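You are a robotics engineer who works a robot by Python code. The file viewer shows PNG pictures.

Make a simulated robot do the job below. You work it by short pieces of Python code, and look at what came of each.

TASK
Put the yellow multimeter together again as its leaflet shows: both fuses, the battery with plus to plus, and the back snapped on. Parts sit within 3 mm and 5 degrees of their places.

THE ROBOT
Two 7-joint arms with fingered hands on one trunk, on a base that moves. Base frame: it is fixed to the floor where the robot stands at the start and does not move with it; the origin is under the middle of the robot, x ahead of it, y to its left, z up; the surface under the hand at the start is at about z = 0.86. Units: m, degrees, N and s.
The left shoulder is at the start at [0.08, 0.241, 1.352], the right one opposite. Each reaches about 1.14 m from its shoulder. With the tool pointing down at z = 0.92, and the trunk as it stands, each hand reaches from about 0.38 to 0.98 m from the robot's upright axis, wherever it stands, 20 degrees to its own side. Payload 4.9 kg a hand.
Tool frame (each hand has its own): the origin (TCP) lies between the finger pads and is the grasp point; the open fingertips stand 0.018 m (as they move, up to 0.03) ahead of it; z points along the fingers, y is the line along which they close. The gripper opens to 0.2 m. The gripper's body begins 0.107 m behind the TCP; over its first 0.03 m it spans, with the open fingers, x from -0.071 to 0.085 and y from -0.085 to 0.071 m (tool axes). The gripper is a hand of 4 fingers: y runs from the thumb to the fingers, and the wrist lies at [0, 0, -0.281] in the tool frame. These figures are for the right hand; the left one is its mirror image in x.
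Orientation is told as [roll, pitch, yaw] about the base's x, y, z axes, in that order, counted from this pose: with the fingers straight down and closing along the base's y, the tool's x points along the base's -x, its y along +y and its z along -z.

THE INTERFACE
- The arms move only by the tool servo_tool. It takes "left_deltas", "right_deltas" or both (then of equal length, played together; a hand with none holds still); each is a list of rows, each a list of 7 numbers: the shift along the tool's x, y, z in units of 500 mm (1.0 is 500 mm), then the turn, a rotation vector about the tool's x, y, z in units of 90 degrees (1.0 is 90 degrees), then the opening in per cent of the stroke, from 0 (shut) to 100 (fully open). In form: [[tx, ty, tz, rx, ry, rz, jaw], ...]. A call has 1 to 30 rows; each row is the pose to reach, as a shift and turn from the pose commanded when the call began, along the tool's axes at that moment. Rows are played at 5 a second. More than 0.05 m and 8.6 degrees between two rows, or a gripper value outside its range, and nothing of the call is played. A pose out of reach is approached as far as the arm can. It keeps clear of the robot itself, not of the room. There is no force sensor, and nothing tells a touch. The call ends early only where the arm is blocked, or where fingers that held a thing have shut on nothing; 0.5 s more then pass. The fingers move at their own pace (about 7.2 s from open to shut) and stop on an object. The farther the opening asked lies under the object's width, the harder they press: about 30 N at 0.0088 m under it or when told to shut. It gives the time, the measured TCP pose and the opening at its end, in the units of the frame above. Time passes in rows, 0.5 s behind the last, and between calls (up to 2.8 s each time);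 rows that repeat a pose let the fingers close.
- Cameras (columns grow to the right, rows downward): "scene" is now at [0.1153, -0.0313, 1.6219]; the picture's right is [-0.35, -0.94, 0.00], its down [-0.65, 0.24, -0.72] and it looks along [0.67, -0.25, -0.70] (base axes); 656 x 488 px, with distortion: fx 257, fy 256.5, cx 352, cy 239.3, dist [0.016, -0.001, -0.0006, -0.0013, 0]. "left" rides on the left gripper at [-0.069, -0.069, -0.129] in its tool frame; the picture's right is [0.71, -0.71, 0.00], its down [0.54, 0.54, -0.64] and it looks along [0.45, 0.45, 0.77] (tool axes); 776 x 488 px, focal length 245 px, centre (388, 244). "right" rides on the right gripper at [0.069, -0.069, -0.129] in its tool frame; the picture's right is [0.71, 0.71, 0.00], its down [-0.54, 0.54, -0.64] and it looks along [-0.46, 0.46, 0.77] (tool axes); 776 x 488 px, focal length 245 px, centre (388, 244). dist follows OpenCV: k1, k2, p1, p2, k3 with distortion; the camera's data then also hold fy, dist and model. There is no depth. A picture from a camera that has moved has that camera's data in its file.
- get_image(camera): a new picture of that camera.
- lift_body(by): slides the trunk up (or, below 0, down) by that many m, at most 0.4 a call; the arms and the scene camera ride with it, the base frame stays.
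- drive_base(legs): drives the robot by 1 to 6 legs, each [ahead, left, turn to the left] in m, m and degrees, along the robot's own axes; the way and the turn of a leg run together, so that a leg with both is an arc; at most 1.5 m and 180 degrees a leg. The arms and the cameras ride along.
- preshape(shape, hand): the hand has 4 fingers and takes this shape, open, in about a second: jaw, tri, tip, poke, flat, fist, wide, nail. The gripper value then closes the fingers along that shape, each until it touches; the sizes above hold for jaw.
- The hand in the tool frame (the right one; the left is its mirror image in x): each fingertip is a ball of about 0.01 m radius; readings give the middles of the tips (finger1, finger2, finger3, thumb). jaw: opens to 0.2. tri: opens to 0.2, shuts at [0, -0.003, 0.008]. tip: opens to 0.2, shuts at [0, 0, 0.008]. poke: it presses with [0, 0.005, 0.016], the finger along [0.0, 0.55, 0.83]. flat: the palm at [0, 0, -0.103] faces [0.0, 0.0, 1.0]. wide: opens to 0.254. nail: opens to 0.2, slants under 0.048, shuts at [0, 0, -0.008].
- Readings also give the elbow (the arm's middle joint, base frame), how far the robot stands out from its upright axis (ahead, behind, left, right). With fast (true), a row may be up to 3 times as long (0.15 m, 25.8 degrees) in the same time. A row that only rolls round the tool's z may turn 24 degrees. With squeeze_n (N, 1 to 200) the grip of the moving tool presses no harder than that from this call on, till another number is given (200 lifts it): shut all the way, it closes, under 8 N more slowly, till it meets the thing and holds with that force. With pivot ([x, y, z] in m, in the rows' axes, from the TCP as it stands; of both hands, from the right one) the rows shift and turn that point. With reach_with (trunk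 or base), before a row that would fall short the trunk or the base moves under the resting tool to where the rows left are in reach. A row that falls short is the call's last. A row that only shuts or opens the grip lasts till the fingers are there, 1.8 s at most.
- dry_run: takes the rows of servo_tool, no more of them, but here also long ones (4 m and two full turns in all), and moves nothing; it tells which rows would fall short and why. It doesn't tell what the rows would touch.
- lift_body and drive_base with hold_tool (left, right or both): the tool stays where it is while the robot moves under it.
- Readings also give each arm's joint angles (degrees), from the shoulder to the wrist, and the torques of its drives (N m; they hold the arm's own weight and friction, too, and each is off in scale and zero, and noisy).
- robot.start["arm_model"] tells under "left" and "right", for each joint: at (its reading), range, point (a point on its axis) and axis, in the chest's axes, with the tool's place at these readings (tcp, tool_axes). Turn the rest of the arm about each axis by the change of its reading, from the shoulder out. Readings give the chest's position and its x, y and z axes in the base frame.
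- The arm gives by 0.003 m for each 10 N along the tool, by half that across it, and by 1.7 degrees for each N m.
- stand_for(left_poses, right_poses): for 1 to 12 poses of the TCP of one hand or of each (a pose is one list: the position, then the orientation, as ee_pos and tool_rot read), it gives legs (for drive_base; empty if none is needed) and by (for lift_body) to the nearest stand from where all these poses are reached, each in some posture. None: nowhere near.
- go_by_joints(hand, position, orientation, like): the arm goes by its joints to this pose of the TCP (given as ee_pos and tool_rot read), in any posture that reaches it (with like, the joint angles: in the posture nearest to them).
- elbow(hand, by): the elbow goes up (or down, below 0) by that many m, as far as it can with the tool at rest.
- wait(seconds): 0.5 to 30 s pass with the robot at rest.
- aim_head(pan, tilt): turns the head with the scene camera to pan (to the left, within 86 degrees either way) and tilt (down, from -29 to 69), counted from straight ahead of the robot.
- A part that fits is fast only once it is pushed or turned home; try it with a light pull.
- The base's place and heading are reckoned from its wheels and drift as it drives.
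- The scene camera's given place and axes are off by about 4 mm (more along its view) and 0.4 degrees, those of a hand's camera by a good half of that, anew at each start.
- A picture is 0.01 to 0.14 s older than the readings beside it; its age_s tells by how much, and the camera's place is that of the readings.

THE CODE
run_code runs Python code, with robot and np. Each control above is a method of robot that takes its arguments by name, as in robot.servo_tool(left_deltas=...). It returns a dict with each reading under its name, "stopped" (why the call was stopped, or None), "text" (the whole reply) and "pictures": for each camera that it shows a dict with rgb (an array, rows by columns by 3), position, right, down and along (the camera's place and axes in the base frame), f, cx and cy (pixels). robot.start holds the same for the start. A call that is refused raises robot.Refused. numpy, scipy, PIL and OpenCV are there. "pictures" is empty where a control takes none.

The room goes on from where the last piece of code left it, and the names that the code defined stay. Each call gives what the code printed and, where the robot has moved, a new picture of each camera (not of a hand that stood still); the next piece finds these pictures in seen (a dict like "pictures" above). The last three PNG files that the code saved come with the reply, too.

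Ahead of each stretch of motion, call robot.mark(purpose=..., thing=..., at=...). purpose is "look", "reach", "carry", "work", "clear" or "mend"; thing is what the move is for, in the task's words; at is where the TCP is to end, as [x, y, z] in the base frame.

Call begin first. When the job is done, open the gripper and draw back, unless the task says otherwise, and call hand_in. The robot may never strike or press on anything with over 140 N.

Request:
begin()

```text
The code runs in /workdir/runs/start0.
time_s: 0.0
left_ee_pos: [0.6375, 0.0154, 1.0945]
left_tool_rot: [0.1, 0.2, -0.1]
left_width: 0.2001
left_shape: jaw
left_fingertips: [[-0.11, 0.0, 0.0083], [-0.0004, 0.1094, 0.0086], [0.11, 0.0, 0.0081], [0.0006, -0.1109, 0.0082]]
left_joint angles: [27.1, 100.0, -95.2, 103.9, -81.6, 82.5, -14.2]
left_joint torques: [-2.59, 35.71, 15.27, -4.5, -0.26, -0.1, 0.27]
left_elbow: [0.4911, 0.4083, 1.4294]
right_ee_pos: [0.549, -0.3962, 1.1025]
right_tool_rot: [-0.1, 0.1, 0.0]
right_width: 0.2001
right_shape: jaw
right_fingertips: [[0.1093, 0.0004, 0.0077], [0.0003, 0.1092, 0.0074], [-0.1088, -0.0005, 0.0079], [0.0004, -0.1101, 0.0078]]
right_joint angles: [71.7, 70.6, -71.5, 122.0, 81.9, -115.3, -44.7]
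right_joint torques: [-0.51, 26.7, 11.43, 2.77, 0.13, -0.31, -0.13]
right_elbow: [0.2496, -0.6334, 1.2166]
trunk travel left (down, up): [-0.369, 0.471]
robot x, y, heading: [0.0031, 0.0004, 0.1]
stands out: [0.758, 0.3, 0.477, 0.727]
chest position: [0.0052, -0.0024, 1.3519]
chest axes: [[1.0, 0.0, -0.0045], [0.0, 1.0, 0.0015], [0.0045, -0.0015, 1.0]]
head pan, tilt: [-20.3, 43.8]
at 0 s; pictures: scene, right, left
```

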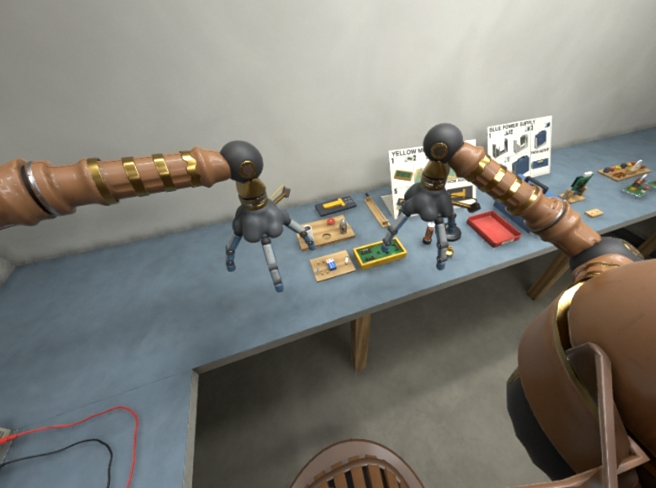

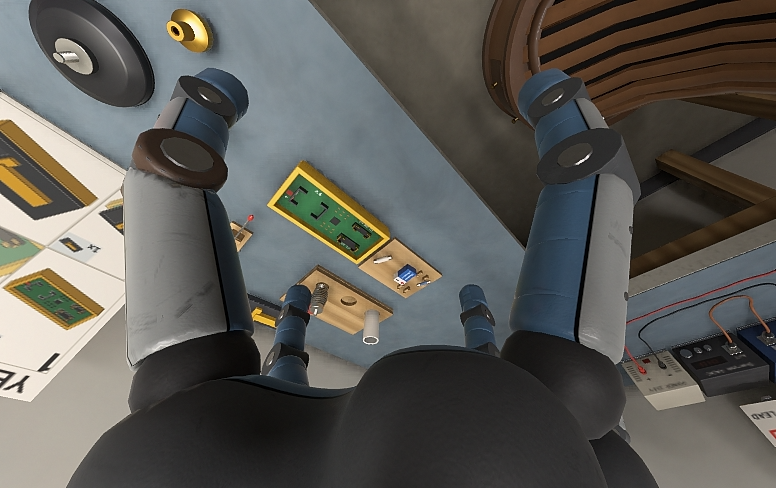

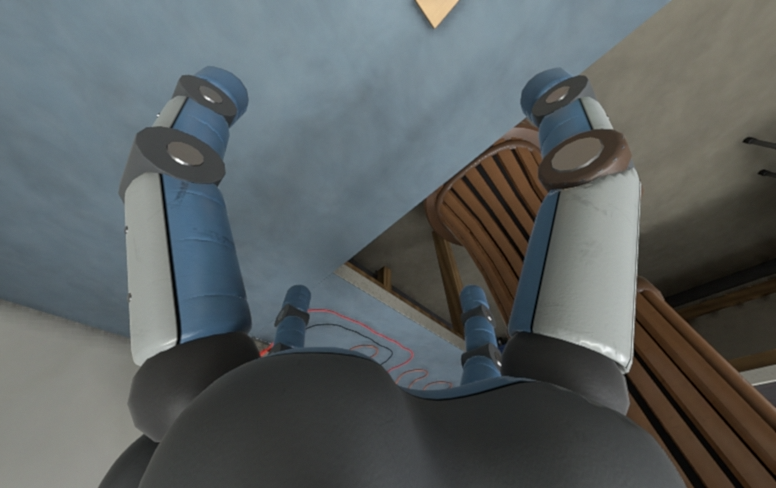

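```python
from PIL import Image
import cv2
print(robot.start.keys())
P=robot.start['pictures']
for k,v in P.items():
    print(k,{a:(b if a!='rgb' else b.shape) for a,b in v.items()})
def crop(pic,box,s,name):
    im=Image.fromarray(pic['rgb'] if isinstance(pic,dict) else pic).crop(box)
    im=im.resize((int(im.width*s),int(im.height*s)),Image.LANCZOS); im.save(name)
crop(P['scene'],(290,110,560,300),4,'a.png')
crop(P['right'],(220,140,460,360),4,'b.png')
im=Image.fromarray(P['right']['rgb']).crop((0,70,160,420)).rotate(180).resize((480,1050),Image.LANCZOS);im.save('c.png')
print(robot.start['arm_model'])
```

```text
dict_keys(['stopped', 'text', 'time_s', 'left_ee_pos', 'left_tool_rot', 'left_width', 'left_shape', 'left_fingertips', 'left_joint angles', 'left_joint torques', 'left_elbow', 'right_ee_pos', 'right_tool_rot', 'right_width', 'right_shape', 'right_fingertips', 'right_joint angles', 'right_joint torques', 'right_elbow', 'trunk travel left (down, up)', 'robot x, y, heading', 'stands out', 'chest position', 'chest axes', 'head pan, tilt', 'pictures', 'arm_model'])
scene {'position': array([ 0.1153, -0.0313,  1.6219]), 'right': array([-3.477e-01, -9.376e-01,  2.000e-04]), 'down': array([-0.6519,  0.2416, -0.7188]), 'along': array([ 0.6739, -0.2501, -0.6952]), 'f': 257.0, 'cx': 352.0, 'cy': 239.3, 'fy': 256.5, 'dist': array([ 0.016 , -0.001 , -0.0006, -0.0013,  0.    ]), 'model': 'radial', 'age_s': 0.033, 'rgb': (488, 656, 3)}
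right {'position': array([ 0.4814, -0.4661,  1.2332]), 'right': array([-0.7069,  0.7073, -0.0009]), 'down': array([0.5406, 0.5414, 0.644 ]), 'along': array([ 0.4559,  0.4547, -0.7651]), 'f': 245.0, 'cx': 388.0, 'cy': 244.0, 'age_s': 0.021, 'rgb': (488, 776, 3)}
left {'position': array([ 0.7069, -0.0539,  1.2246]), 'right': array([-7.077e-01, -7.065e-01,  3.000e-04]), 'down': array([-0.5399,  0.541 ,  0.6447]), 'along': array([-0.4557,  0.4561, -0.7644]), 'f': 245.0, 'cx': 388.0, 'cy': 244.0, 'age_s': 0.021, 'rgb': (488, 776, 3)}
{'left': {'at': [27.1, 100.02, -95.25, 103.91, -81.64, 82.5, -14.18], 'range': [[-107.0, 107.0], [-66.0, 124.0], [-147.0, 147.0], [2.0, 147.0], [-164.0, 164.0], [-115.0, 115.0], [-172.0, 172.0]], 'point': [[0.0734, 0.2431, 0.1104], [0.0739, 0.243, 0.0001], [0.1914, 0.3032, 0.0239], [0.485, 0.4073, 0.0758], [0.5571, 0.2896, 0.0653], [0.6255, 0.0197, 0.0298], [0.6261, 0.0195, -0.0402]], 'axis': [[-0.0045, 0.0015, 1.0], [0.4556, -0.8902, 0.0034], [-0.8758, -0.4489, -0.1773], [0.117, 0.1589, -0.9803], [-0.2439, 0.9615, 0.1268], [0.9695, 0.245, 0.0071], [-0.0079, 0.002, 1.0]], 'slides': [False, False, False, False, False, False, False], 'tcp': [0.6277, 0.0191, -0.2509], 'tool_axes': [[-1.0, 0.0, -0.0079], [0.0, 1.0, -0.002], [0.0079, -0.002, -1.0]]}, 'right': {'at': [71.66, 70.56, -71.55, 121.96, 81.91, -115.32, -44.75], 'range': [[-107.0, 107.0], [-66.0, 124.0], [-147.0, 147.0], [2.0, 147.0], [-164.0, 164.0], [-115.0, 115.0], [-172.0, 172.0]], 'point': [[0.0734, -0.2388, 0.1112], [0.0739, -0.2389, 0.0008], [0.1139, -0.3591, -0.0434], [0.2459, -0.6312, -0.1342], [0.3604, -0.5734, -0.0822], [0.5381, -0.3929, 0.0388], [0.5386, -0.393, -0.0312]], 'axis': [[0.0045, -0.0015, -1.0], [-0.9492, -0.3147, -0.0038], [0.2982, -0.8956, -0.3301], [-0.2051, -0.3979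, 0.8942], [0.633, 0.6429, 0.4313], [0.7102, -0.704, 0.007], [0.0078, -0.0021, -1.0]], 'slides': [False, False, False, False, False, False, False], 'tcp': [0.5403, -0.3935, -0.2419], 'tool_axes': [[-1.0, -0.0001, -0.0078], [0.0, 1.0, -0.0021], [0.0078, -0.0021, -1.0]]}}
at 0 s; pictures: a.png, b.png, c.png
```

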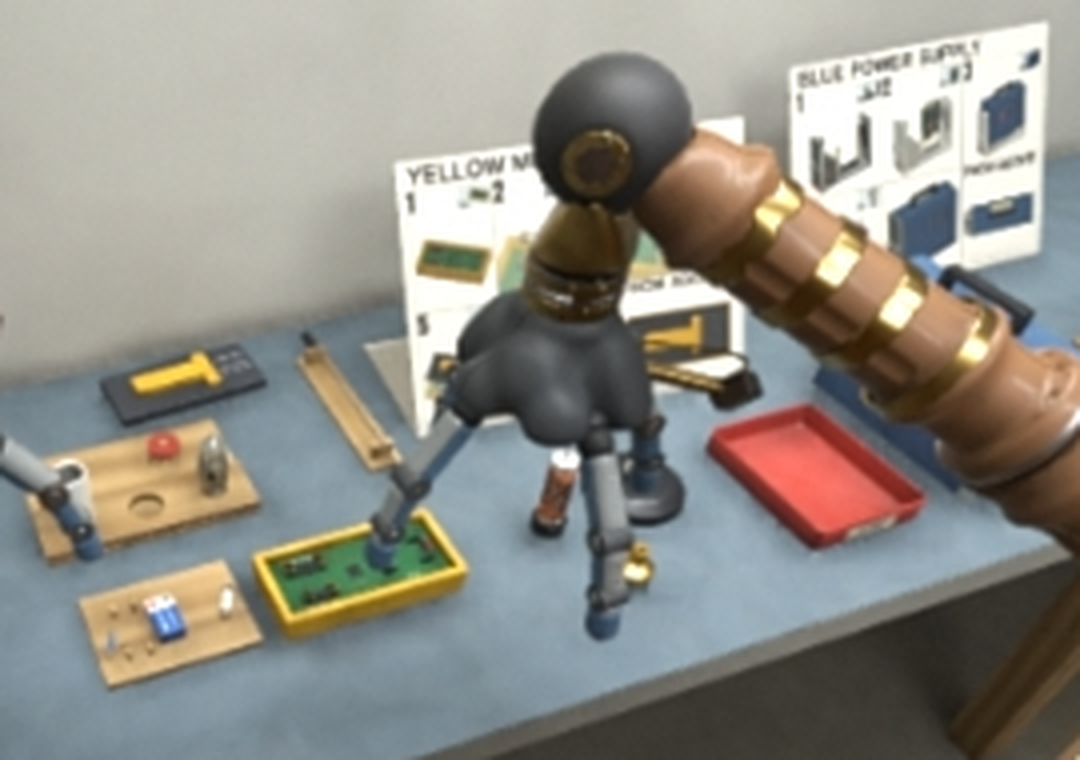

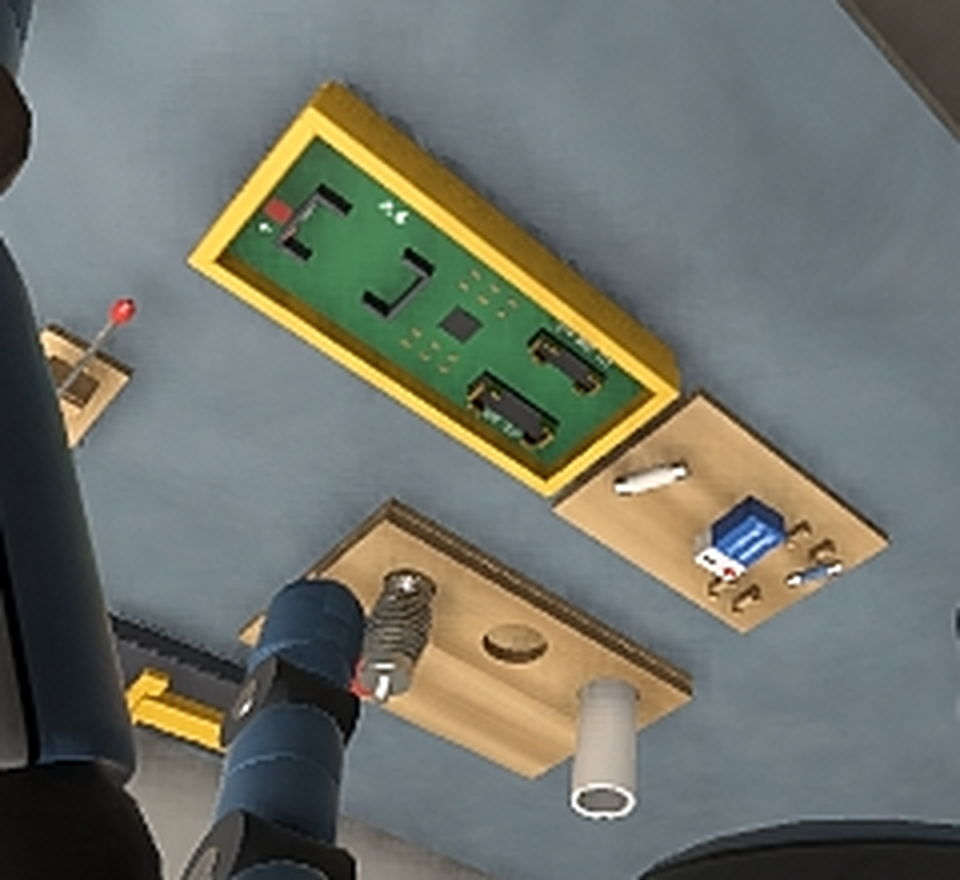

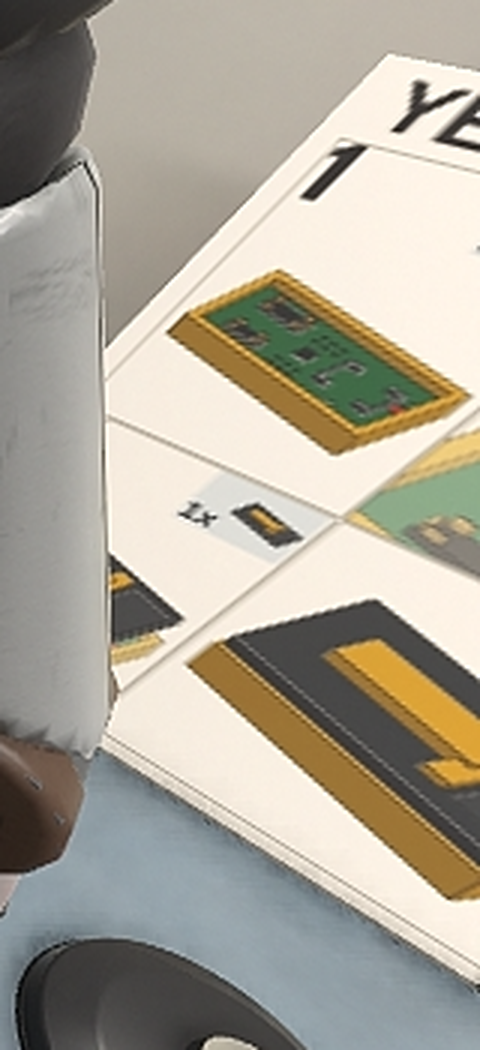

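```python
from scipy.spatial.transform import Rotation as Rot
np.set_printoptions(precision=4,suppress=True)
def ray(pic,u,v):
    fy=pic.get('fy',pic['f'])
    if 'dist' in pic and pic['dist'] is not None:
        K=np.array([[pic['f'],0,pic['cx']],[0,fy,pic['cy']],[0,0,1]])
        x,y=cv2.undistortPoints(np.array([[[u,v]]],float),K,np.array(pic['dist'],float))[0,0]
    else:
        x,y=(u-pic['cx'])/pic['f'],(v-pic['cy'])/fy
    d=np.array(pic['right'])*x+np.array(pic['down'])*y+np.array(pic['along'])
    return np.array(pic['position']),d/np.linalg.norm(d)
def onz(pic,u,v,z):
    o,d=ray(pic,u,v); return o+d*(z-o[2])/d[2]
def proj(pic,X):
    X=np.atleast_2d(np.array(X,float))-np.array(pic['position'])
    zz=X@np.array(pic['along']); x=X@np.array(pic['right'])/zz; y=X@np.array(pic['down'])/zz
    if 'dist' in pic and pic['dist'] is not None:
        k1,k2,p1,p2,k3=pic['dist']; r2=x*x+y*y; s=1+k1*r2+k2*r2*r2+k3*r2**3
        x,y=x*s+2*p1*x*y+p2*(r2+2*x*x), y*s+p1*(r2+2*y*y)+2*p2*x*y
    uv=np.stack([pic['cx']+pic['f']*x,pic['cy']+pic.get('fy',pic['f'])*y],1)
    uv[zz<=0]=-1000
    return uv
def tri(obs):
    A=np.zeros((3,3));b=np.zeros(3);rs=[]
    for pic,u,v in obs:
        o,d=ray(pic,u,v);M=np.eye(3)-np.outer(d,d);A+=M;b+=M@o;rs.append((o,M))
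    X=np.linalg.solve(A,b)
    return X,[round(float(np.linalg.norm(M@(X-o))),4) for o,M in rs]
def ortho(pic,z,x0,x1,y0,y1,res=0.0004,name=None,grid=0.02):
    # up = +x, left = +y
    xs=np.arange(x1,x0,-res); ys=np.arange(y1,y0,-res)
    X,Y=np.meshgrid(xs,ys,indexing='ij')
    uv=proj(pic,np.stack([X.ravel(),Y.ravel(),np.full(X.size,z)],1)).astype(np.float32)
    im=cv2.remap(pic['rgb'],uv[:,0].reshape(X.shape),uv[:,1].reshape(X.shape),cv2.INTER_CUBIC)
    im=np.ascontiguousarray(im)
    if grid:
        for gx in np.arange(np.ceil(x0/grid)*grid,x1,grid):
            r=int(round((x1-gx)/res)); cv2.line(im,(0,r),(12,r),(255,0,255),1); cv2.putText(im,'%.3f'%gx,(14,r+4),0,0.4,(255,0,255),1)
            for gy in np.arange(np.ceil(y0/grid)*grid,y1,grid):
                c=int(round((y1-gy)/res)); cv2.drawMarker(im,(c,r),(255,0,255),cv2.MARKER_CROSS,5,1)
        for gy in np.arange(np.ceil(y0/grid)*grid,y1,grid):
            c=int(round((y1-gy)/res)); cv2.line(im,(c,0),(c,12),(255,0,255),1); cv2.putText(im,'%.3f'%gy,(c-24,24),0,0.4,(255,0,255),1)
    if name: Image.fromarray(im).save(name)
    return im
S0,R0,L0=P['scene'],P['right'],P['left']
def s(u,v): return (S0,290+u/4-0.375,110+v/4-0.375)
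def r(u,v): return (R0,220+u/4-0.375,140+v/4-0.375)
for nm,a,b in [('meter far-left top',s(252,555),r(550,496)),('meter near-left top',s(287,622),r(680,395)),('meter near right top',s(467,567),r(313,104)),('meter far right top',s(425,510),r(188,261)),
  ('board far left',s(79,600),r(743,632)),('board near-left',s(108,685),r(888,543)),('board far right',s(225,560),r(553,511)),('board near right',s(263,638),r(701,393))]:
    print(nm,*tri([a,b]))
ortho(R0,0.875,0.5,0.95,-0.55,-0.05,0.0005,'a.png',0.05)
ortho(S0,0.87,0.4,1.1,-0.8,0.1,0.001,'b.png',0.1)
```

```text
meter far-left top [ 0.7597 -0.2744  0.9017] [0.0038, 0.0038]
meter near-left top [ 0.6705 -0.2751  0.9022] [0.0026, 0.0026]
meter near right top [ 0.6662 -0.4578  0.9107] [0.004, 0.004]
meter far right top [ 0.7565 -0.4591  0.9056] [0.0025, 0.0025]
board far left [ 0.7861 -0.1063  0.8752] [0.0031, 0.0031]
board near-left [ 0.6793 -0.1072  0.8743] [0.0028, 0.0028]
board far right [ 0.7835 -0.2543  0.88  ] [0.0028, 0.0028]
board near right [ 0.6771 -0.255   0.8788] [0.0037, 0.0037]
at 0 s; pictures: a.png, b.png
```

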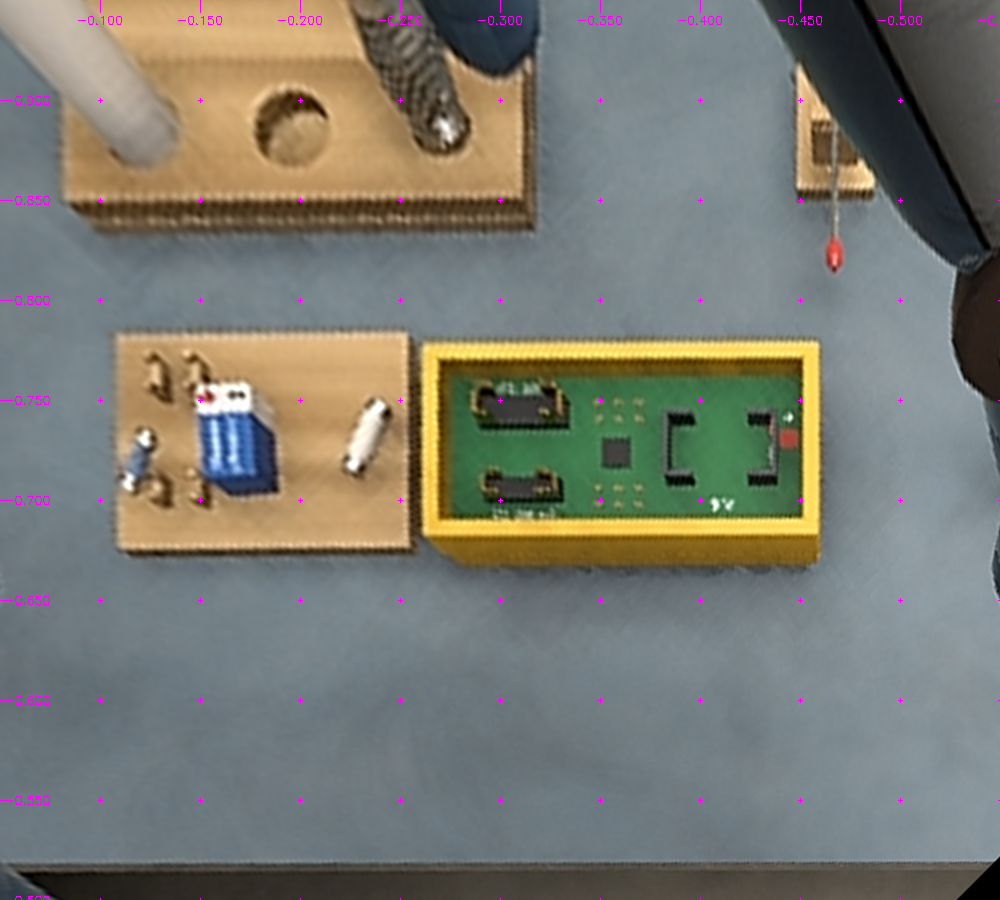

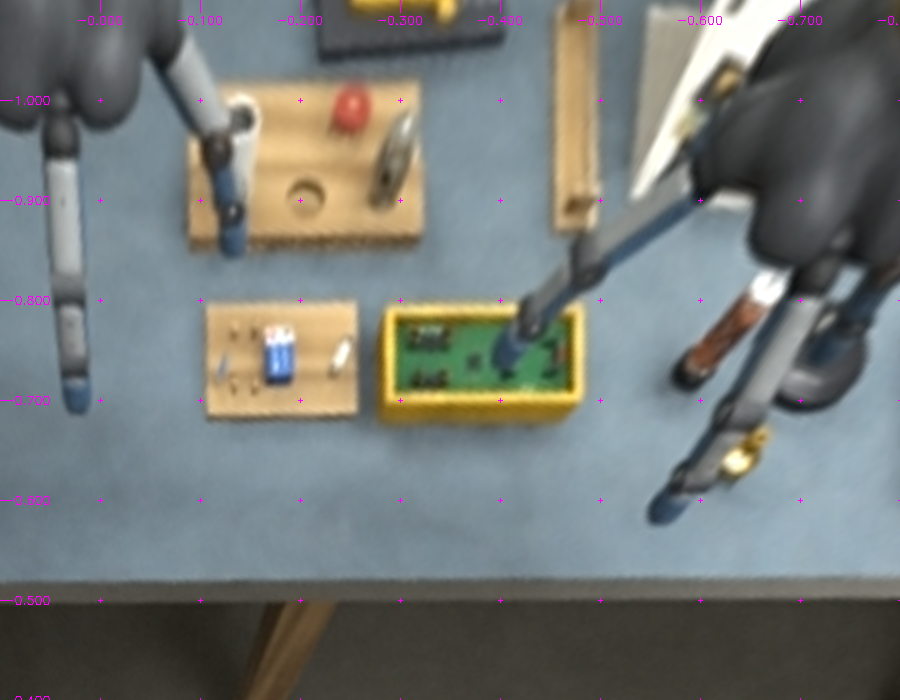

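```python
for p in [(100,385),(237,343),(267,378),(123,418),(135,380),(205,362)]:
    print('back',onz(*s(*p),0.872))
for p in [(420,437),(745,380),(365,343)]:
    print('leaflet',onz(*s(*p),0.862))
for p in [(193,368),(186,480),(540,255),(360,308),(20,262),(300,205)]:
    print('table',onz(S0,*p,0.862))
print('leg foot',onz(S0,360,370,0.0),onz(S0,533,298,0.0))
poses=[[0.732,-0.233,0.885,0,0,-22],[0.72,-0.119,0.885,0,0,-20],[0.74,-0.31,0.9,0,0,-90],[0.72,-0.41,0.9,0,0,-90],[1.09,-0.31,0.89,0,0,-90],[1.09,-0.31,1.0,0,0,-90]]
print(robot.stand_for(right_poses=poses))
print(robot.stand_for(right_poses=poses[:4]))
```

```text
back [ 1.1239 -0.2125  0.872 ]
back [ 1.1502 -0.3984  0.872 ]
back [ 1.0671 -0.4073  0.872 ]
back [ 1.0522 -0.2216  0.872 ]
back [ 1.119 -0.255  0.872]
back [ 1.1251 -0.3469  0.872 ]
leaflet [ 0.9111 -0.5374  0.862 ]
leaflet [ 0.8703 -0.963   0.862 ]
leaflet [ 1.1066 -0.5583  0.862 ]
table [0.5215 0.2887 0.862 ]
table [0.2792 0.2851 0.862 ]
table [ 0.5071 -0.9748  0.862 ]
table [ 0.5336 -0.2151  0.862 ]
table [1.1719 0.9205 0.862 ]
table [ 1.1691 -0.1492  0.862 ]
leg foot [ 0.6229 -0.2711  0.    ] [ 0.6476 -1.6403  0.    ]
{'stopped': None, 'text': 'legs: [[0.375, 0.0, 0.0]]\nby: 0.0', 'legs': [[0.375, 0.0, 0.0]], 'by': 0.0, 'pictures': {}}
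{'stopped': None, 'text': 'legs: []\nby: 0.0', 'legs': [], 'by': 0.0, 'pictures': {}}
at 0 s; pictures: scene
```

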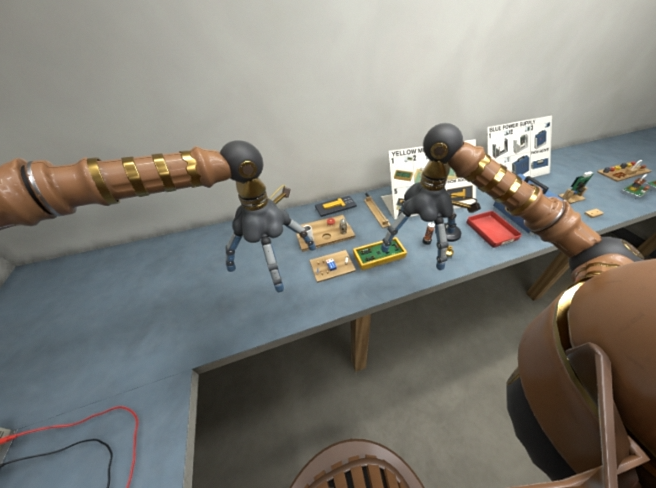

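```python
print(tri([(R0,484,60),(L0,470,160)]), tri([(R0,522,122),(L0,428,205)]))
AM=robot.start['arm_model']
def fk(hand,q):
    m=AM[hand];R=np.eye(3);t=np.zeros(3);pts=[]
    for a,p,q0,qq in zip(m['axis'],m['point'],m['at'],q):
        a=np.array(a)/np.linalg.norm(a);p=np.array(p)
        pts.append(R@p+t)
        Ri=Rot.from_rotvec(a*np.radians(qq-q0)).as_matrix()
        t=R@(p-Ri@p)+t;R=R@Ri
    return R@np.array(m['tcp'])+t,R@np.array(m['tool_axes']).T,pts
RD=np.diag([-1.,1,-1])
def Rof(rpy): return Rot.from_euler('xyz',rpy,degrees=True).as_matrix()@RD
def rpyof(R): return Rot.from_matrix(R@RD).as_euler('xyz',degrees=True)
from scipy.optimize import least_squares
def ik(hand,pos,rpy,chest,q0):
    Rt=Rof(rpy);rg=np.array(AM[hand]['range'])
    def f(q):
        p,R,_=fk(hand,q);return np.r_[(p+chest-pos)*100,Rot.from_matrix(R.T@Rt).as_rotvec()*30,(q-q0)*0.001]
    so=least_squares(f,np.clip(q0,rg[:,0]+1,rg[:,1]-1),bounds=(rg[:,0],rg[:,1]))
    return so.x.round(0),np.linalg.norm(so.fun[:6]).round(3)
for dx in (0.2,0.22,0.24):
    q=np.array(AM['right']['at'])
    for p in poses+[[1.11,-0.31,0.885,0,0,-85]]:
        q,e=ik('right',np.array(p[:3]),p[3:],np.array([0.005+dx,-0.002,1.352]),q);print(dx,p,q,e)
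```

```text
(array([ 0.2258, -0.0976,  0.1549]), [0.1011, 0.1011]) (array([0.2512, 0.135 , 0.2805]), [0.0996, 0.0996])
0.2 [0.732, -0.233, 0.885, 0, 0, -22] [  65.   50.  -94.  122.   54. -107.  -15.] 0.0
0.2 [0.72, -0.119, 0.885, 0, 0, -20] [  50.   48.  -92.  121.   52. -110.   -5.] 0.0
0.2 [0.74, -0.31, 0.9, 0, 0, -90] [  72.   43.  -85.  121.   49. -115.   38.] 0.0
0.2 [0.72, -0.41, 0.9, 0, 0, -90] [  84.   46.  -86.  120.   51. -113.   27.] 0.0
0.2 [1.09, -0.31, 0.89, 0, 0, -90] [ 24.  69. -70.  41.  62. -87.  14.] 0.001
0.2 [1.09, -0.31, 1.0, 0, 0, -90] [ 27.  75. -68.  49.  64. -96.  18.] 0.0
0.2 [1.11, -0.31, 0.885, 0, 0, -85] [ 17.  72. -69.  28.  63. -84.   3.] 0.0
0.22 [0.732, -0.233, 0.885, 0, 0, -22] [  67.   50.  -96.  125.   53. -108.  -14.] 0.0
0.22 [0.72, -0.119, 0.885, 0, 0, -20] [  52.   46.  -93.  124.   51. -111.   -4.] 0.0
0.22 [0.74, -0.31, 0.9, 0, 0, -90] [  75.   44.  -88.  124.   50. -115.   39.] 0.0
0.22 [0.72, -0.41, 0.9, 0, 0, -90] [  87.   47.  -89.  123.   52. -112.   28.] 0.0
0.22 [1.09, -0.31, 0.89, 0, 0, -90] [ 28.  68. -72.  50.  62. -89.  18.] 0.001
0.22 [1.09, -0.31, 1.0, 0, 0, -90] [ 30.  74. -69.  56.  65. -98.  21.] 0.0
0.22 [1.11, -0.31, 0.885, 0, 0, -85] [ 24.  70. -71.  41.  63. -86.   9.] 0.0
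0.24 [0.732, -0.233, 0.885, 0, 0, -22] [  69.   49.  -98.  128.   53. -108.  -13.] 0.0
0.24 [0.72, -0.119, 0.885, 0, 0, -20] [  53.   45.  -95.  127.   50. -112.   -2.] 0.0
0.24 [0.74, -0.31, 0.9, 0, 0, -90] [  78.   44.  -91.  127.   50. -115.   40.] 0.0
0.24 [0.72, -0.41, 0.9, 0, 0, -90] [  90.   47.  -92.  126.   53. -112.   29.] 0.0
0.24 [1.09, -0.31, 0.89, 0, 0, -90] [ 32.  67. -74.  57.  62. -90.  22.] 0.001
0.24 [1.09, -0.31, 1.0, 0, 0, -90] [ 33.  73. -71.  63.  66. -99.  25.] 0.0
0.24 [1.11, -0.31, 0.885, 0, 0, -85] [ 28.  68. -74.  49.  63. -88.  14.] 0.0
at 0 s; pictures: none, as the robot has not moved
```

```python
robot.mark(purpose='reach',thing='yellow multimeter and its parts',at=[0.779,-0.396,1.1025])
st=robot.drive_base(legs=[[0.23,0,0]])
print(st['text'])
```

```text
time_s: 2.7
left_ee_pos: [0.8643, 0.0141, 1.0941]
left_tool_rot: [0.1, 0.3, 0.0]
left_width: 0.2001
left_shape: jaw
left_fingertips: [[-0.11, 0.0, 0.0083], [-0.0004, 0.1094, 0.0086], [0.11, 0.0, 0.0081], [0.0006, -0.1109, 0.0082]]
left_joint angles: [27.0, 100.0, -95.3, 103.8, -81.6, 82.6, -14.3]
left_joint torques: [-2.35, 36.48, 15.81, -4.32, -0.17, -0.07, 0.36]
left_elbow: [0.7172, 0.4034, 1.4253]
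right_ee_pos: [0.7774, -0.3971, 1.1015]
right_tool_rot: [0.0, 0.2, 0.1]
right_width: 0.2001
right_shape: jaw
right_fingertips: [[0.1093, 0.0004, 0.0077], [0.0003, 0.1092, 0.0074], [-0.1088, -0.0005, 0.0079], [0.0004, -0.1101, 0.0078]]
right_joint angles: [71.6, 70.5, -71.6, 121.9, 82.0, -115.3, -44.8]
right_joint torques: [0.42, 27.12, 11.97, 2.99, 0.26, -0.39, -0.08]
right_elbow: [0.4763, -0.6337, 1.2145]
trunk travel left (down, up): [-0.369, 0.471]
robot x, y, heading: [0.2267, 0.0006, 0.3]
stands out: [0.759, 0.3, 0.476, 0.727]
chest position: [0.2327, -0.0034, 1.3516]
chest axes: [[1.0, 0.0011, -0.0051], [-0.001, 1.0, 0.0015], [0.0051, -0.0015, 1.0]]
head pan, tilt: [-20.3, 43.8]
at 3 s; pictures: scene, right, left
```

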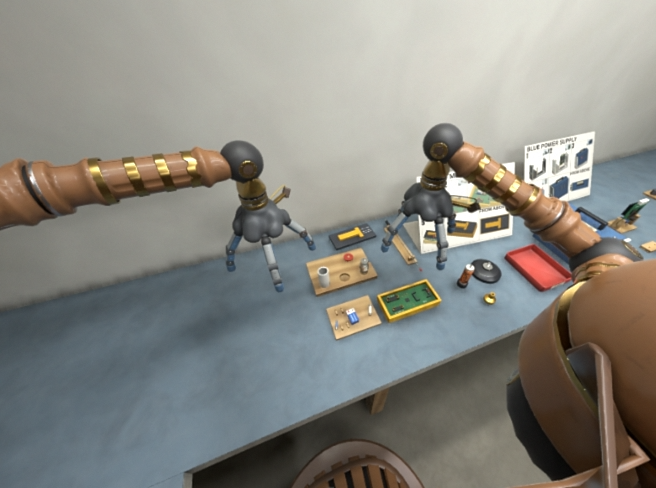

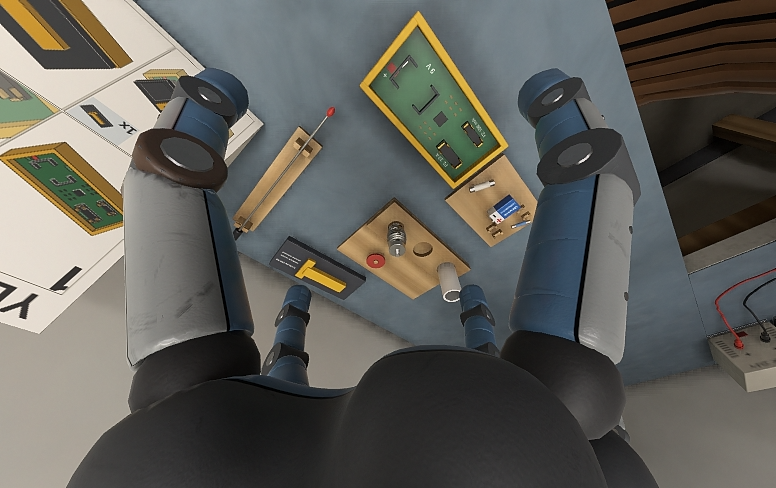

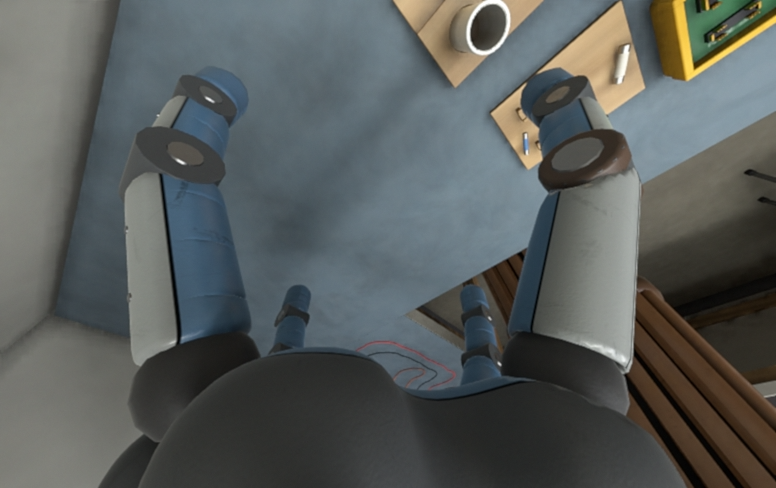

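```python
S1,R1,L1=seen['scene'],seen['right'],seen['left']
crop(R1,(345,0,545,260),4.5,'a.png')
crop(S1,(390,140,540,270),7,'b.png')
crop(L1,(480,0,776,180),4,'c.png')
for nm,a,b,c in [('far-left',(R1,452.5,189),r(550,496),(L1,686,81)),('near-left',(R1,508.5,146),r(680,395),None),('near right',(R1,418.5,10),r(313,104),None),('far right',(R1,359.5,85),r(188,261),None)]:
    print(nm,*tri([x for x in (a,b,c) if x]))
print('leaflet top-left',tri([(R1,38,334),(R0,30,402)]))
print('leaflet bot-left',onz(R1,263,124,0.862), onz(S1,421,255,0.862),onz(S1,513,236,0.862))
```

```text
far-left [ 0.7322 -0.2708  0.9229] [0.0294, 0.0177, 0.0451]
near-left [ 0.6707 -0.2727  0.8972] [0.0007, 0.0007]
near right [ 0.6701 -0.4585  0.8958] [0.0002, 0.0002]
far right [ 0.7594 -0.4588  0.8981] [0.0004, 0.0004]
leaflet top-left (array([ 1.0318, -0.5345,  1.1285]), [0.0005, 0.0005])
leaflet bot-left [ 0.8952 -0.5228  0.862 ] [ 0.8978 -0.532   0.862 ] [ 0.8577 -0.9598  0.862 ]
at 3 s; pictures: a.png, b.png, c.png
```

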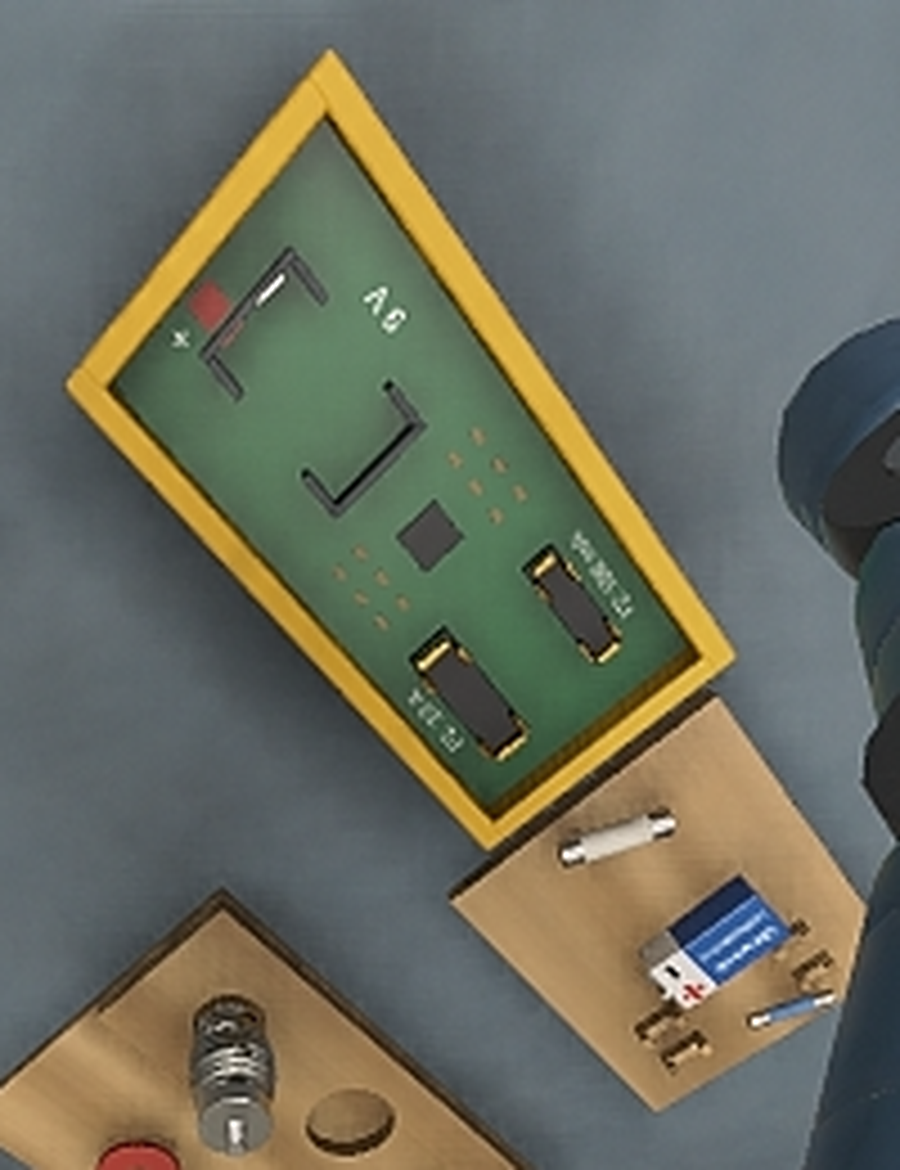

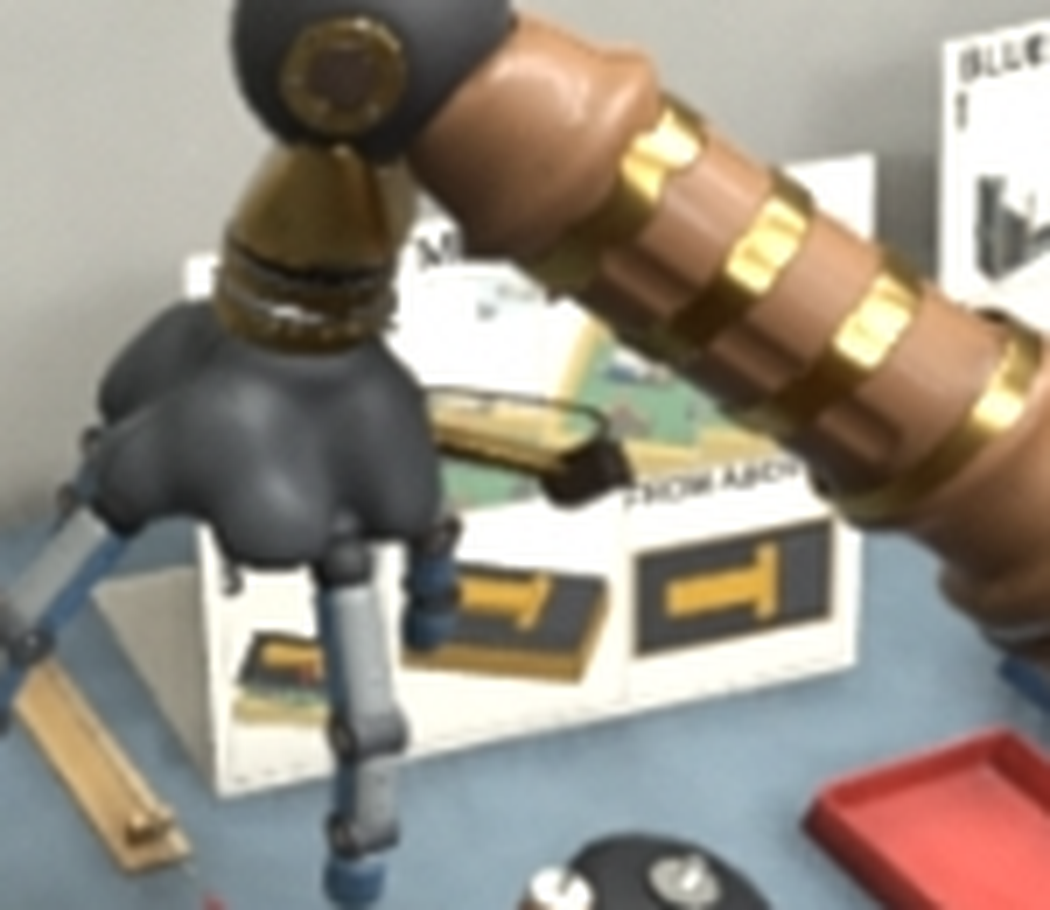

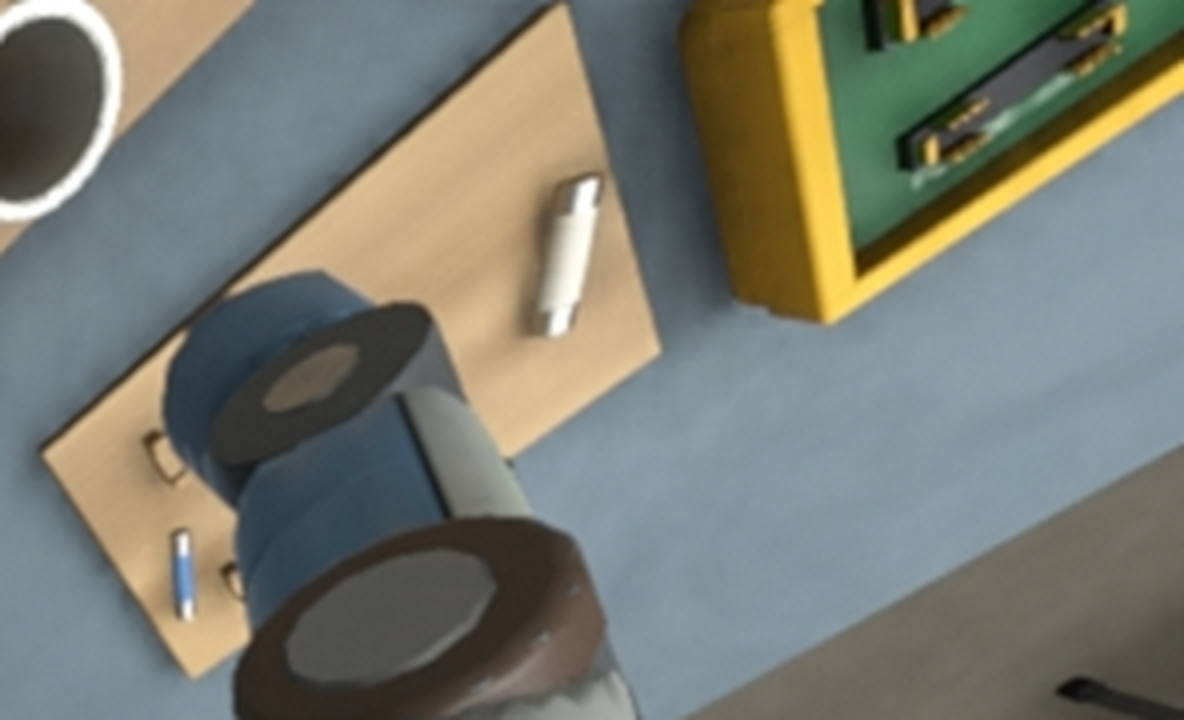

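```python
Rr=Rof(st['right_tool_rot'])
CAMp=Rr.T@(R1['position']-np.array(st['right_ee_pos']));CAMR=Rr.T@np.stack([R1['right'],R1['down'],R1['along']],1)
print(CAMp,CAMR)
def vcam(pos,rpy):
    R=Rof(rpy);A=R@CAMR
    return dict(position=np.array(pos)+R@CAMp,right=A[:,0],down=A[:,1],along=A[:,2],f=245,cx=388,cy=244)
BL=np.array([0.895,-0.523,0.862]);TL=np.array([1.032,-0.5345,1.1285]);BR=np.array([0.855,-0.95,0.862])
def leaf(a,b): return BL+a*(BR-BL)+b*(TL-BL)
pts=[leaf(.25,.45),leaf(.25,.88),leaf(.5,.45),leaf(.5,.88),leaf(.75,.45),leaf(.75,.88),leaf(1,.45),leaf(1,.88)]
for pos in ([0.74,-0.3,1.09],[0.73,-0.24,1.08]):
  for yaw in (-22,-35,-45,-55):
    c=vcam(pos,[0,0,yaw]);print(pos,yaw,proj(c,pts).round().astype(int).tolist(),proj(c,[[0.73,-0.32,0.89]]).round())
```

```text
[ 0.0694 -0.0681 -0.1313] [[ 0.7068 -0.5427 -0.4539]
 [ 0.7075  0.5396  0.4563]
 [-0.0026 -0.6437  0.7654]]
[0.74, -0.3, 1.09] -22 [[50, 215], [-59, 330], [-87, 173], [-251, 296], [-265, 119], [-522, 248], [-507, 45], [-929, 177]] [[375. 122.]]
[0.74, -0.3, 1.09] -35 [[122, 267], [63, 372], [28, 252], [-54, 361], [-78, 235], [-187, 348], [-198, 216], [-342, 334]] [[372. 125.]]
[0.74, -0.3, 1.09] -45 [[170, 295], [134, 392], [96, 291], [47, 389], [19, 287], [-43, 386], [-61, 283], [-137, 384]] [[371. 128.]]
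[0.74, -0.3, 1.09] -55 [[213, 316], [193, 406], [153, 319], [125, 408], [94, 322], [59, 410], [37, 325], [-5, 412]] [[370. 131.]]
[0.73, -0.24, 1.08] -22 [[-26, 209], [-162, 332], [-183, 164], [-393, 295], [-392, 103], [-726, 242], [-684, 19], [-1253, 157]] [[324. 111.]]
[0.73, -0.24, 1.08] -35 [[71, 273], [0, 381], [-29, 257], [-124, 370], [-142, 240], [-268, 358], [-269, 221], [-435, 344]] [[322. 127.]]
[0.73, -0.24, 1.08] -45 [[130, 305], [88, 403], [55, 301], [0, 401], [-23, 297], [-92, 398], [-104, 293], [-187, 396]] [[323. 139.]]
[0.73, -0.24, 1.08] -55 [[182, 328], [158, 418], [123, 331], [91, 420], [65, 334], [26, 422], [9, 336], [-36, 424]] [[326. 150.]]
at 3 s; pictures: none, as the robot has not moved
```

```python
from scipy.spatial.transform import Slerp
CMD={'right':[np.array(st['right_ee_pos']),Rof(st['right_tool_rot'])],'left':[np.array(st['left_ee_pos']),Rof(st['left_tool_rot'])]}
JAW={'right':100.,'left':100.}
LOG=[]
def path(hand,wps,step=0.03,rstep=6.5,nmin=2,ease=True):
    # wps: list of (pos,rpy or R); rounded corners, eased ends
    p0,Ra=CMD[hand]
    Ps=[p0]+[np.array(w[0],float) for w in wps]
    Rs=[Ra]+[(Rof(w[1]) if np.ndim(w[1])==1 else w[1]) for w in wps]
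    L=[max(np.linalg.norm(Ps[i+1]-Ps[i])/step,np.degrees(Rot.from_matrix(Rs[i].T@Rs[i+1]).magnitude())/rstep,1e-6) for i in range(len(wps))]
    T=np.r_[0,np.cumsum(L)]
    n=max(nmin,int(np.ceil(T[-1]*(1.25 if ease else 1)-1e-6)))
    u=np.arange(1,n+1)/n
    if ease: u=0.5*u+0.5*(3*u*u-2*u**3)
    t=np.clip(u*T[-1],0,T[-1])
    sl=Slerp(T,Rot.from_matrix(Rs));Ps=np.array(Ps)
    return [(np.array([np.interp(x,T,Ps[:,k]) for k in range(3)]),sl(x).as_matrix()) for x in t]
def rows_of(hand,pl,jaw):
    p0,Ra=CMD[hand];out=[]
    js=jaw if np.ndim(jaw) else [jaw]*len(pl)
    for (p,R),j in zip(pl,js):
        out.append([*map(float,Ra.T@(p-p0)/0.5),*map(float,np.degrees(Rot.from_matrix(Ra.T@R).as_rotvec())/90),float(j)])
    return out
def show(o):
    print('t',o['time_s'],'stopped',o['stopped'],'| cmd',CMD['right'][0],rpyof(CMD['right'][1]).round(1),'| meas',o['right_ee_pos'],o['right_tool_rot'],'w',o['right_width'])
    print('  tips',o['right_fingertips']);print('  q',o['right_joint angles'],'tau',o['right_joint torques'],'chest',o['chest position'])
    if 'right' in o['pictures']:
        c=o['pictures']['right'];R=CMD['right'][1];print('  cam in cmd tool',R.T@(c['position']-CMD['right'][0]))
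def play(pl,jaw=None,left=None,**kw):
    global st
    if jaw is None: jaw=JAW['right']
    a=dict(right_deltas=rows_of('right',pl,jaw))
    if left is not None: a['left_deltas']=rows_of('left',left,JAW['left'])
    o=robot.servo_tool(**a,**kw)
    CMD['right']=list(pl[-1]);JAW['right']=float(np.atleast_1d(jaw)[-1])
    if left is not None: CMD['left']=list(left[-1])
    st=o;LOG.append((CMD['right'][0].copy(),CMD['right'][1].copy(),o));show(o)
    return o
def dry(pl,jaw=None):
    print(robot.dry_run(right_deltas=rows_of('right',pl,JAW['right'] if jaw is None else jaw))['text'])
tgt=[0.733,-0.255,1.08]
pl=path('right',[(tgt,[0,0,-42])],rstep=5)
ll=path('left',[([0.78,0.14,1.094],[0,0,0])],nmin=len(pl))
print(len(pl),len(ll));dry(pl)
robot.mark(purpose='reach',thing='fuses (leaflet read on the way)',at=tgt)
o=robot.preshape(shape='nail',hand='right');print(o['right_fingertips'])
o=play(pl,10.5,left=ll)
print(o['text'])
```

```text
11 11
every row is in reach
right fingertips at the last pose, as now bent (base frame): [[0.65, -0.181, 1.075], [0.804, -0.173, 1.075], [0.812, -0.327, 1.075], [0.657, -0.336, 1.074]]
[[0.145, 0.0, -0.0128], [0.0003, 0.1092, 0.0074], [-0.1453, -0.0003, -0.0131], [0.0004, -0.1101, 0.0078]]
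t 6.9 stopped None | cmd [ 0.733 -0.255  1.08 ] [  0.   0. -42.] | meas [0.7303, -0.252, 1.0832] [-0.1, 0.0, -41.8] w 0.0229
  tips [[0.1461, -0.0001, -0.0123], [0.0001, 0.0198, -0.0075], [-0.1455, -0.0006, -0.0134], [0.0002, -0.0221, -0.0081]]
  q [63.2, 84.7, -85.0, 133.0, 89.3, -97.3, 21.4] tau [-0.04, 24.08, 11.41, 0.78, 0.14, -0.22, -0.17] chest [0.2317, -0.0021, 1.3509]
time_s: 6.9
left_ee_pos: [0.7778, 0.1419, 1.0949]
left_tool_rot: [0.0, 0.1, -0.1]
left_width: 0.2001
left_shape: jaw
left_fingertips: [[-0.11, 0.0, 0.0083], [-0.0004, 0.1094, 0.0086], [0.11, 0.0, 0.0081], [0.0006, -0.1109, 0.0082]]
left_joint angles: [46.5, 101.6, -93.6, 124.1, -82.6, 80.5, -13.4]
left_joint torques: [-3.02, 31.02, 14.06, -4.6, -0.23, -0.1, 0.33]
left_elbow: [0.6379, 0.5296, 1.4391]
right_ee_pos: [0.7303, -0.252, 1.0832]
right_tool_rot: [-0.1, 0.0, -41.8]
right_width: 0.0229
right_shape: nail
right_fingertips: [[0.1461, -0.0001, -0.0123], [0.0001, 0.0198, -0.0075], [-0.1455, -0.0006, -0.0134], [0.0002, -0.0221, -0.0081]]
right_joint angles: [63.2, 84.7, -85.0, 133.0, 89.3, -97.3, 21.4]
right_joint torques: [-0.04, 24.08, 11.41, 0.78, 0.14, -0.22, -0.17]
right_elbow: [0.5446, -0.619, 1.3138]
left joints allow a turn about the tool's z of: [160.0, -190.0]
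right joints allow a turn about the tool's z of: [150.0, -190.0]
trunk travel left (down, up): [-0.369, 0.471]
robot x, y, heading: [0.2267, 0.0006, 0.3]
stands out: [0.673, 0.3, 0.611, 0.698]
chest position: [0.2317, -0.0021, 1.3509]
chest axes: [[1.0, 0.001, -0.0042], [-0.001, 1.0, 0.0004], [0.0042, -0.0004, 1.0]]
head pan, tilt: [-20.3, 43.8]
at 7 s; pictures: scene, right, left
```

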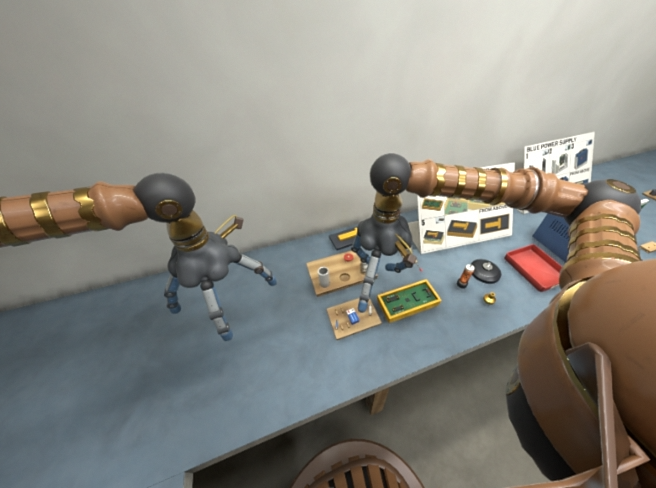

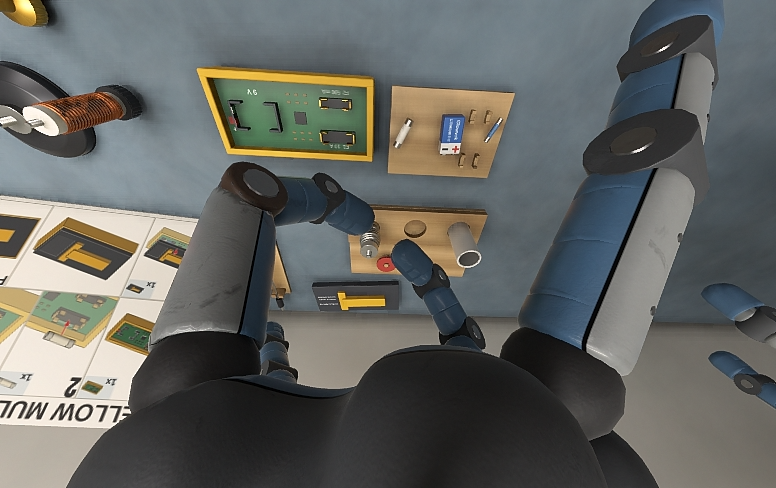

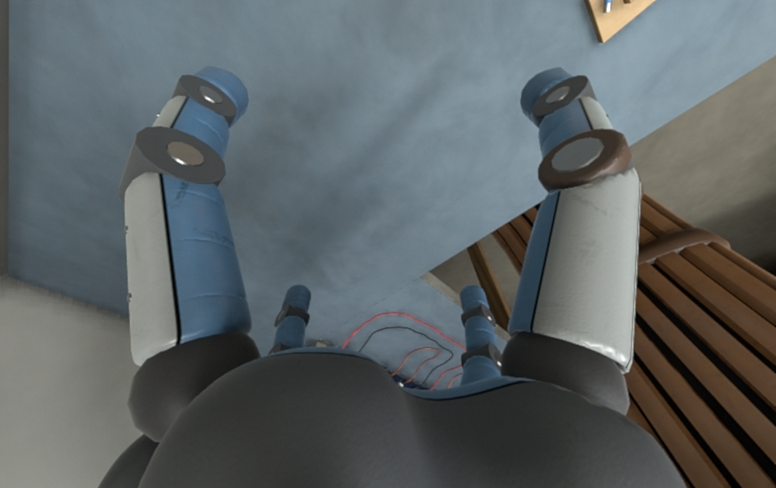

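```python
def snap(cam='right',n=6):
    ps=[robot.get_image(camera=cam)['pictures'][cam] for _ in range(n)]
    p=dict(ps[-1]);p['rgb']=np.mean([q['rgb'] for q in ps],0).round().astype(np.uint8)
    p['spread']=np.std([q['position'] for q in ps],0)
    return p
R2=snap();print(R2['position'],R2['spread'],seen['right']['position'])
print(Rof(st['right_tool_rot']).T@(R2['position']-np.array(st['right_ee_pos'])))
A,B=np.meshgrid(np.linspace(0.1,0.85,1100),np.linspace(1,0,950))
X=BL+A[...,None]*(BR-BL)+B[...,None]*(TL-BL)
uv=proj(R2,X.reshape(-1,3)).astype(np.float32).reshape(*A.shape,2)
Image.fromarray(cv2.remap(R2['rgb'],uv[...,0],uv[...,1],cv2.INTER_CUBIC)).save('a.png')
crop(R2,(300,160,480,320),6,'b.png')
ortho(R2,0.885,0.65,0.80,-0.48,-0.09,0.0003,'c.png',0.02)
```

```text
[ 0.6337 -0.2575  1.2127] [0. 0. 0.] [ 0.6337 -0.2575  1.2127]
[ 0.0683 -0.0687 -0.1294]
at 7 s; pictures: a.png, b.png, c.png
```

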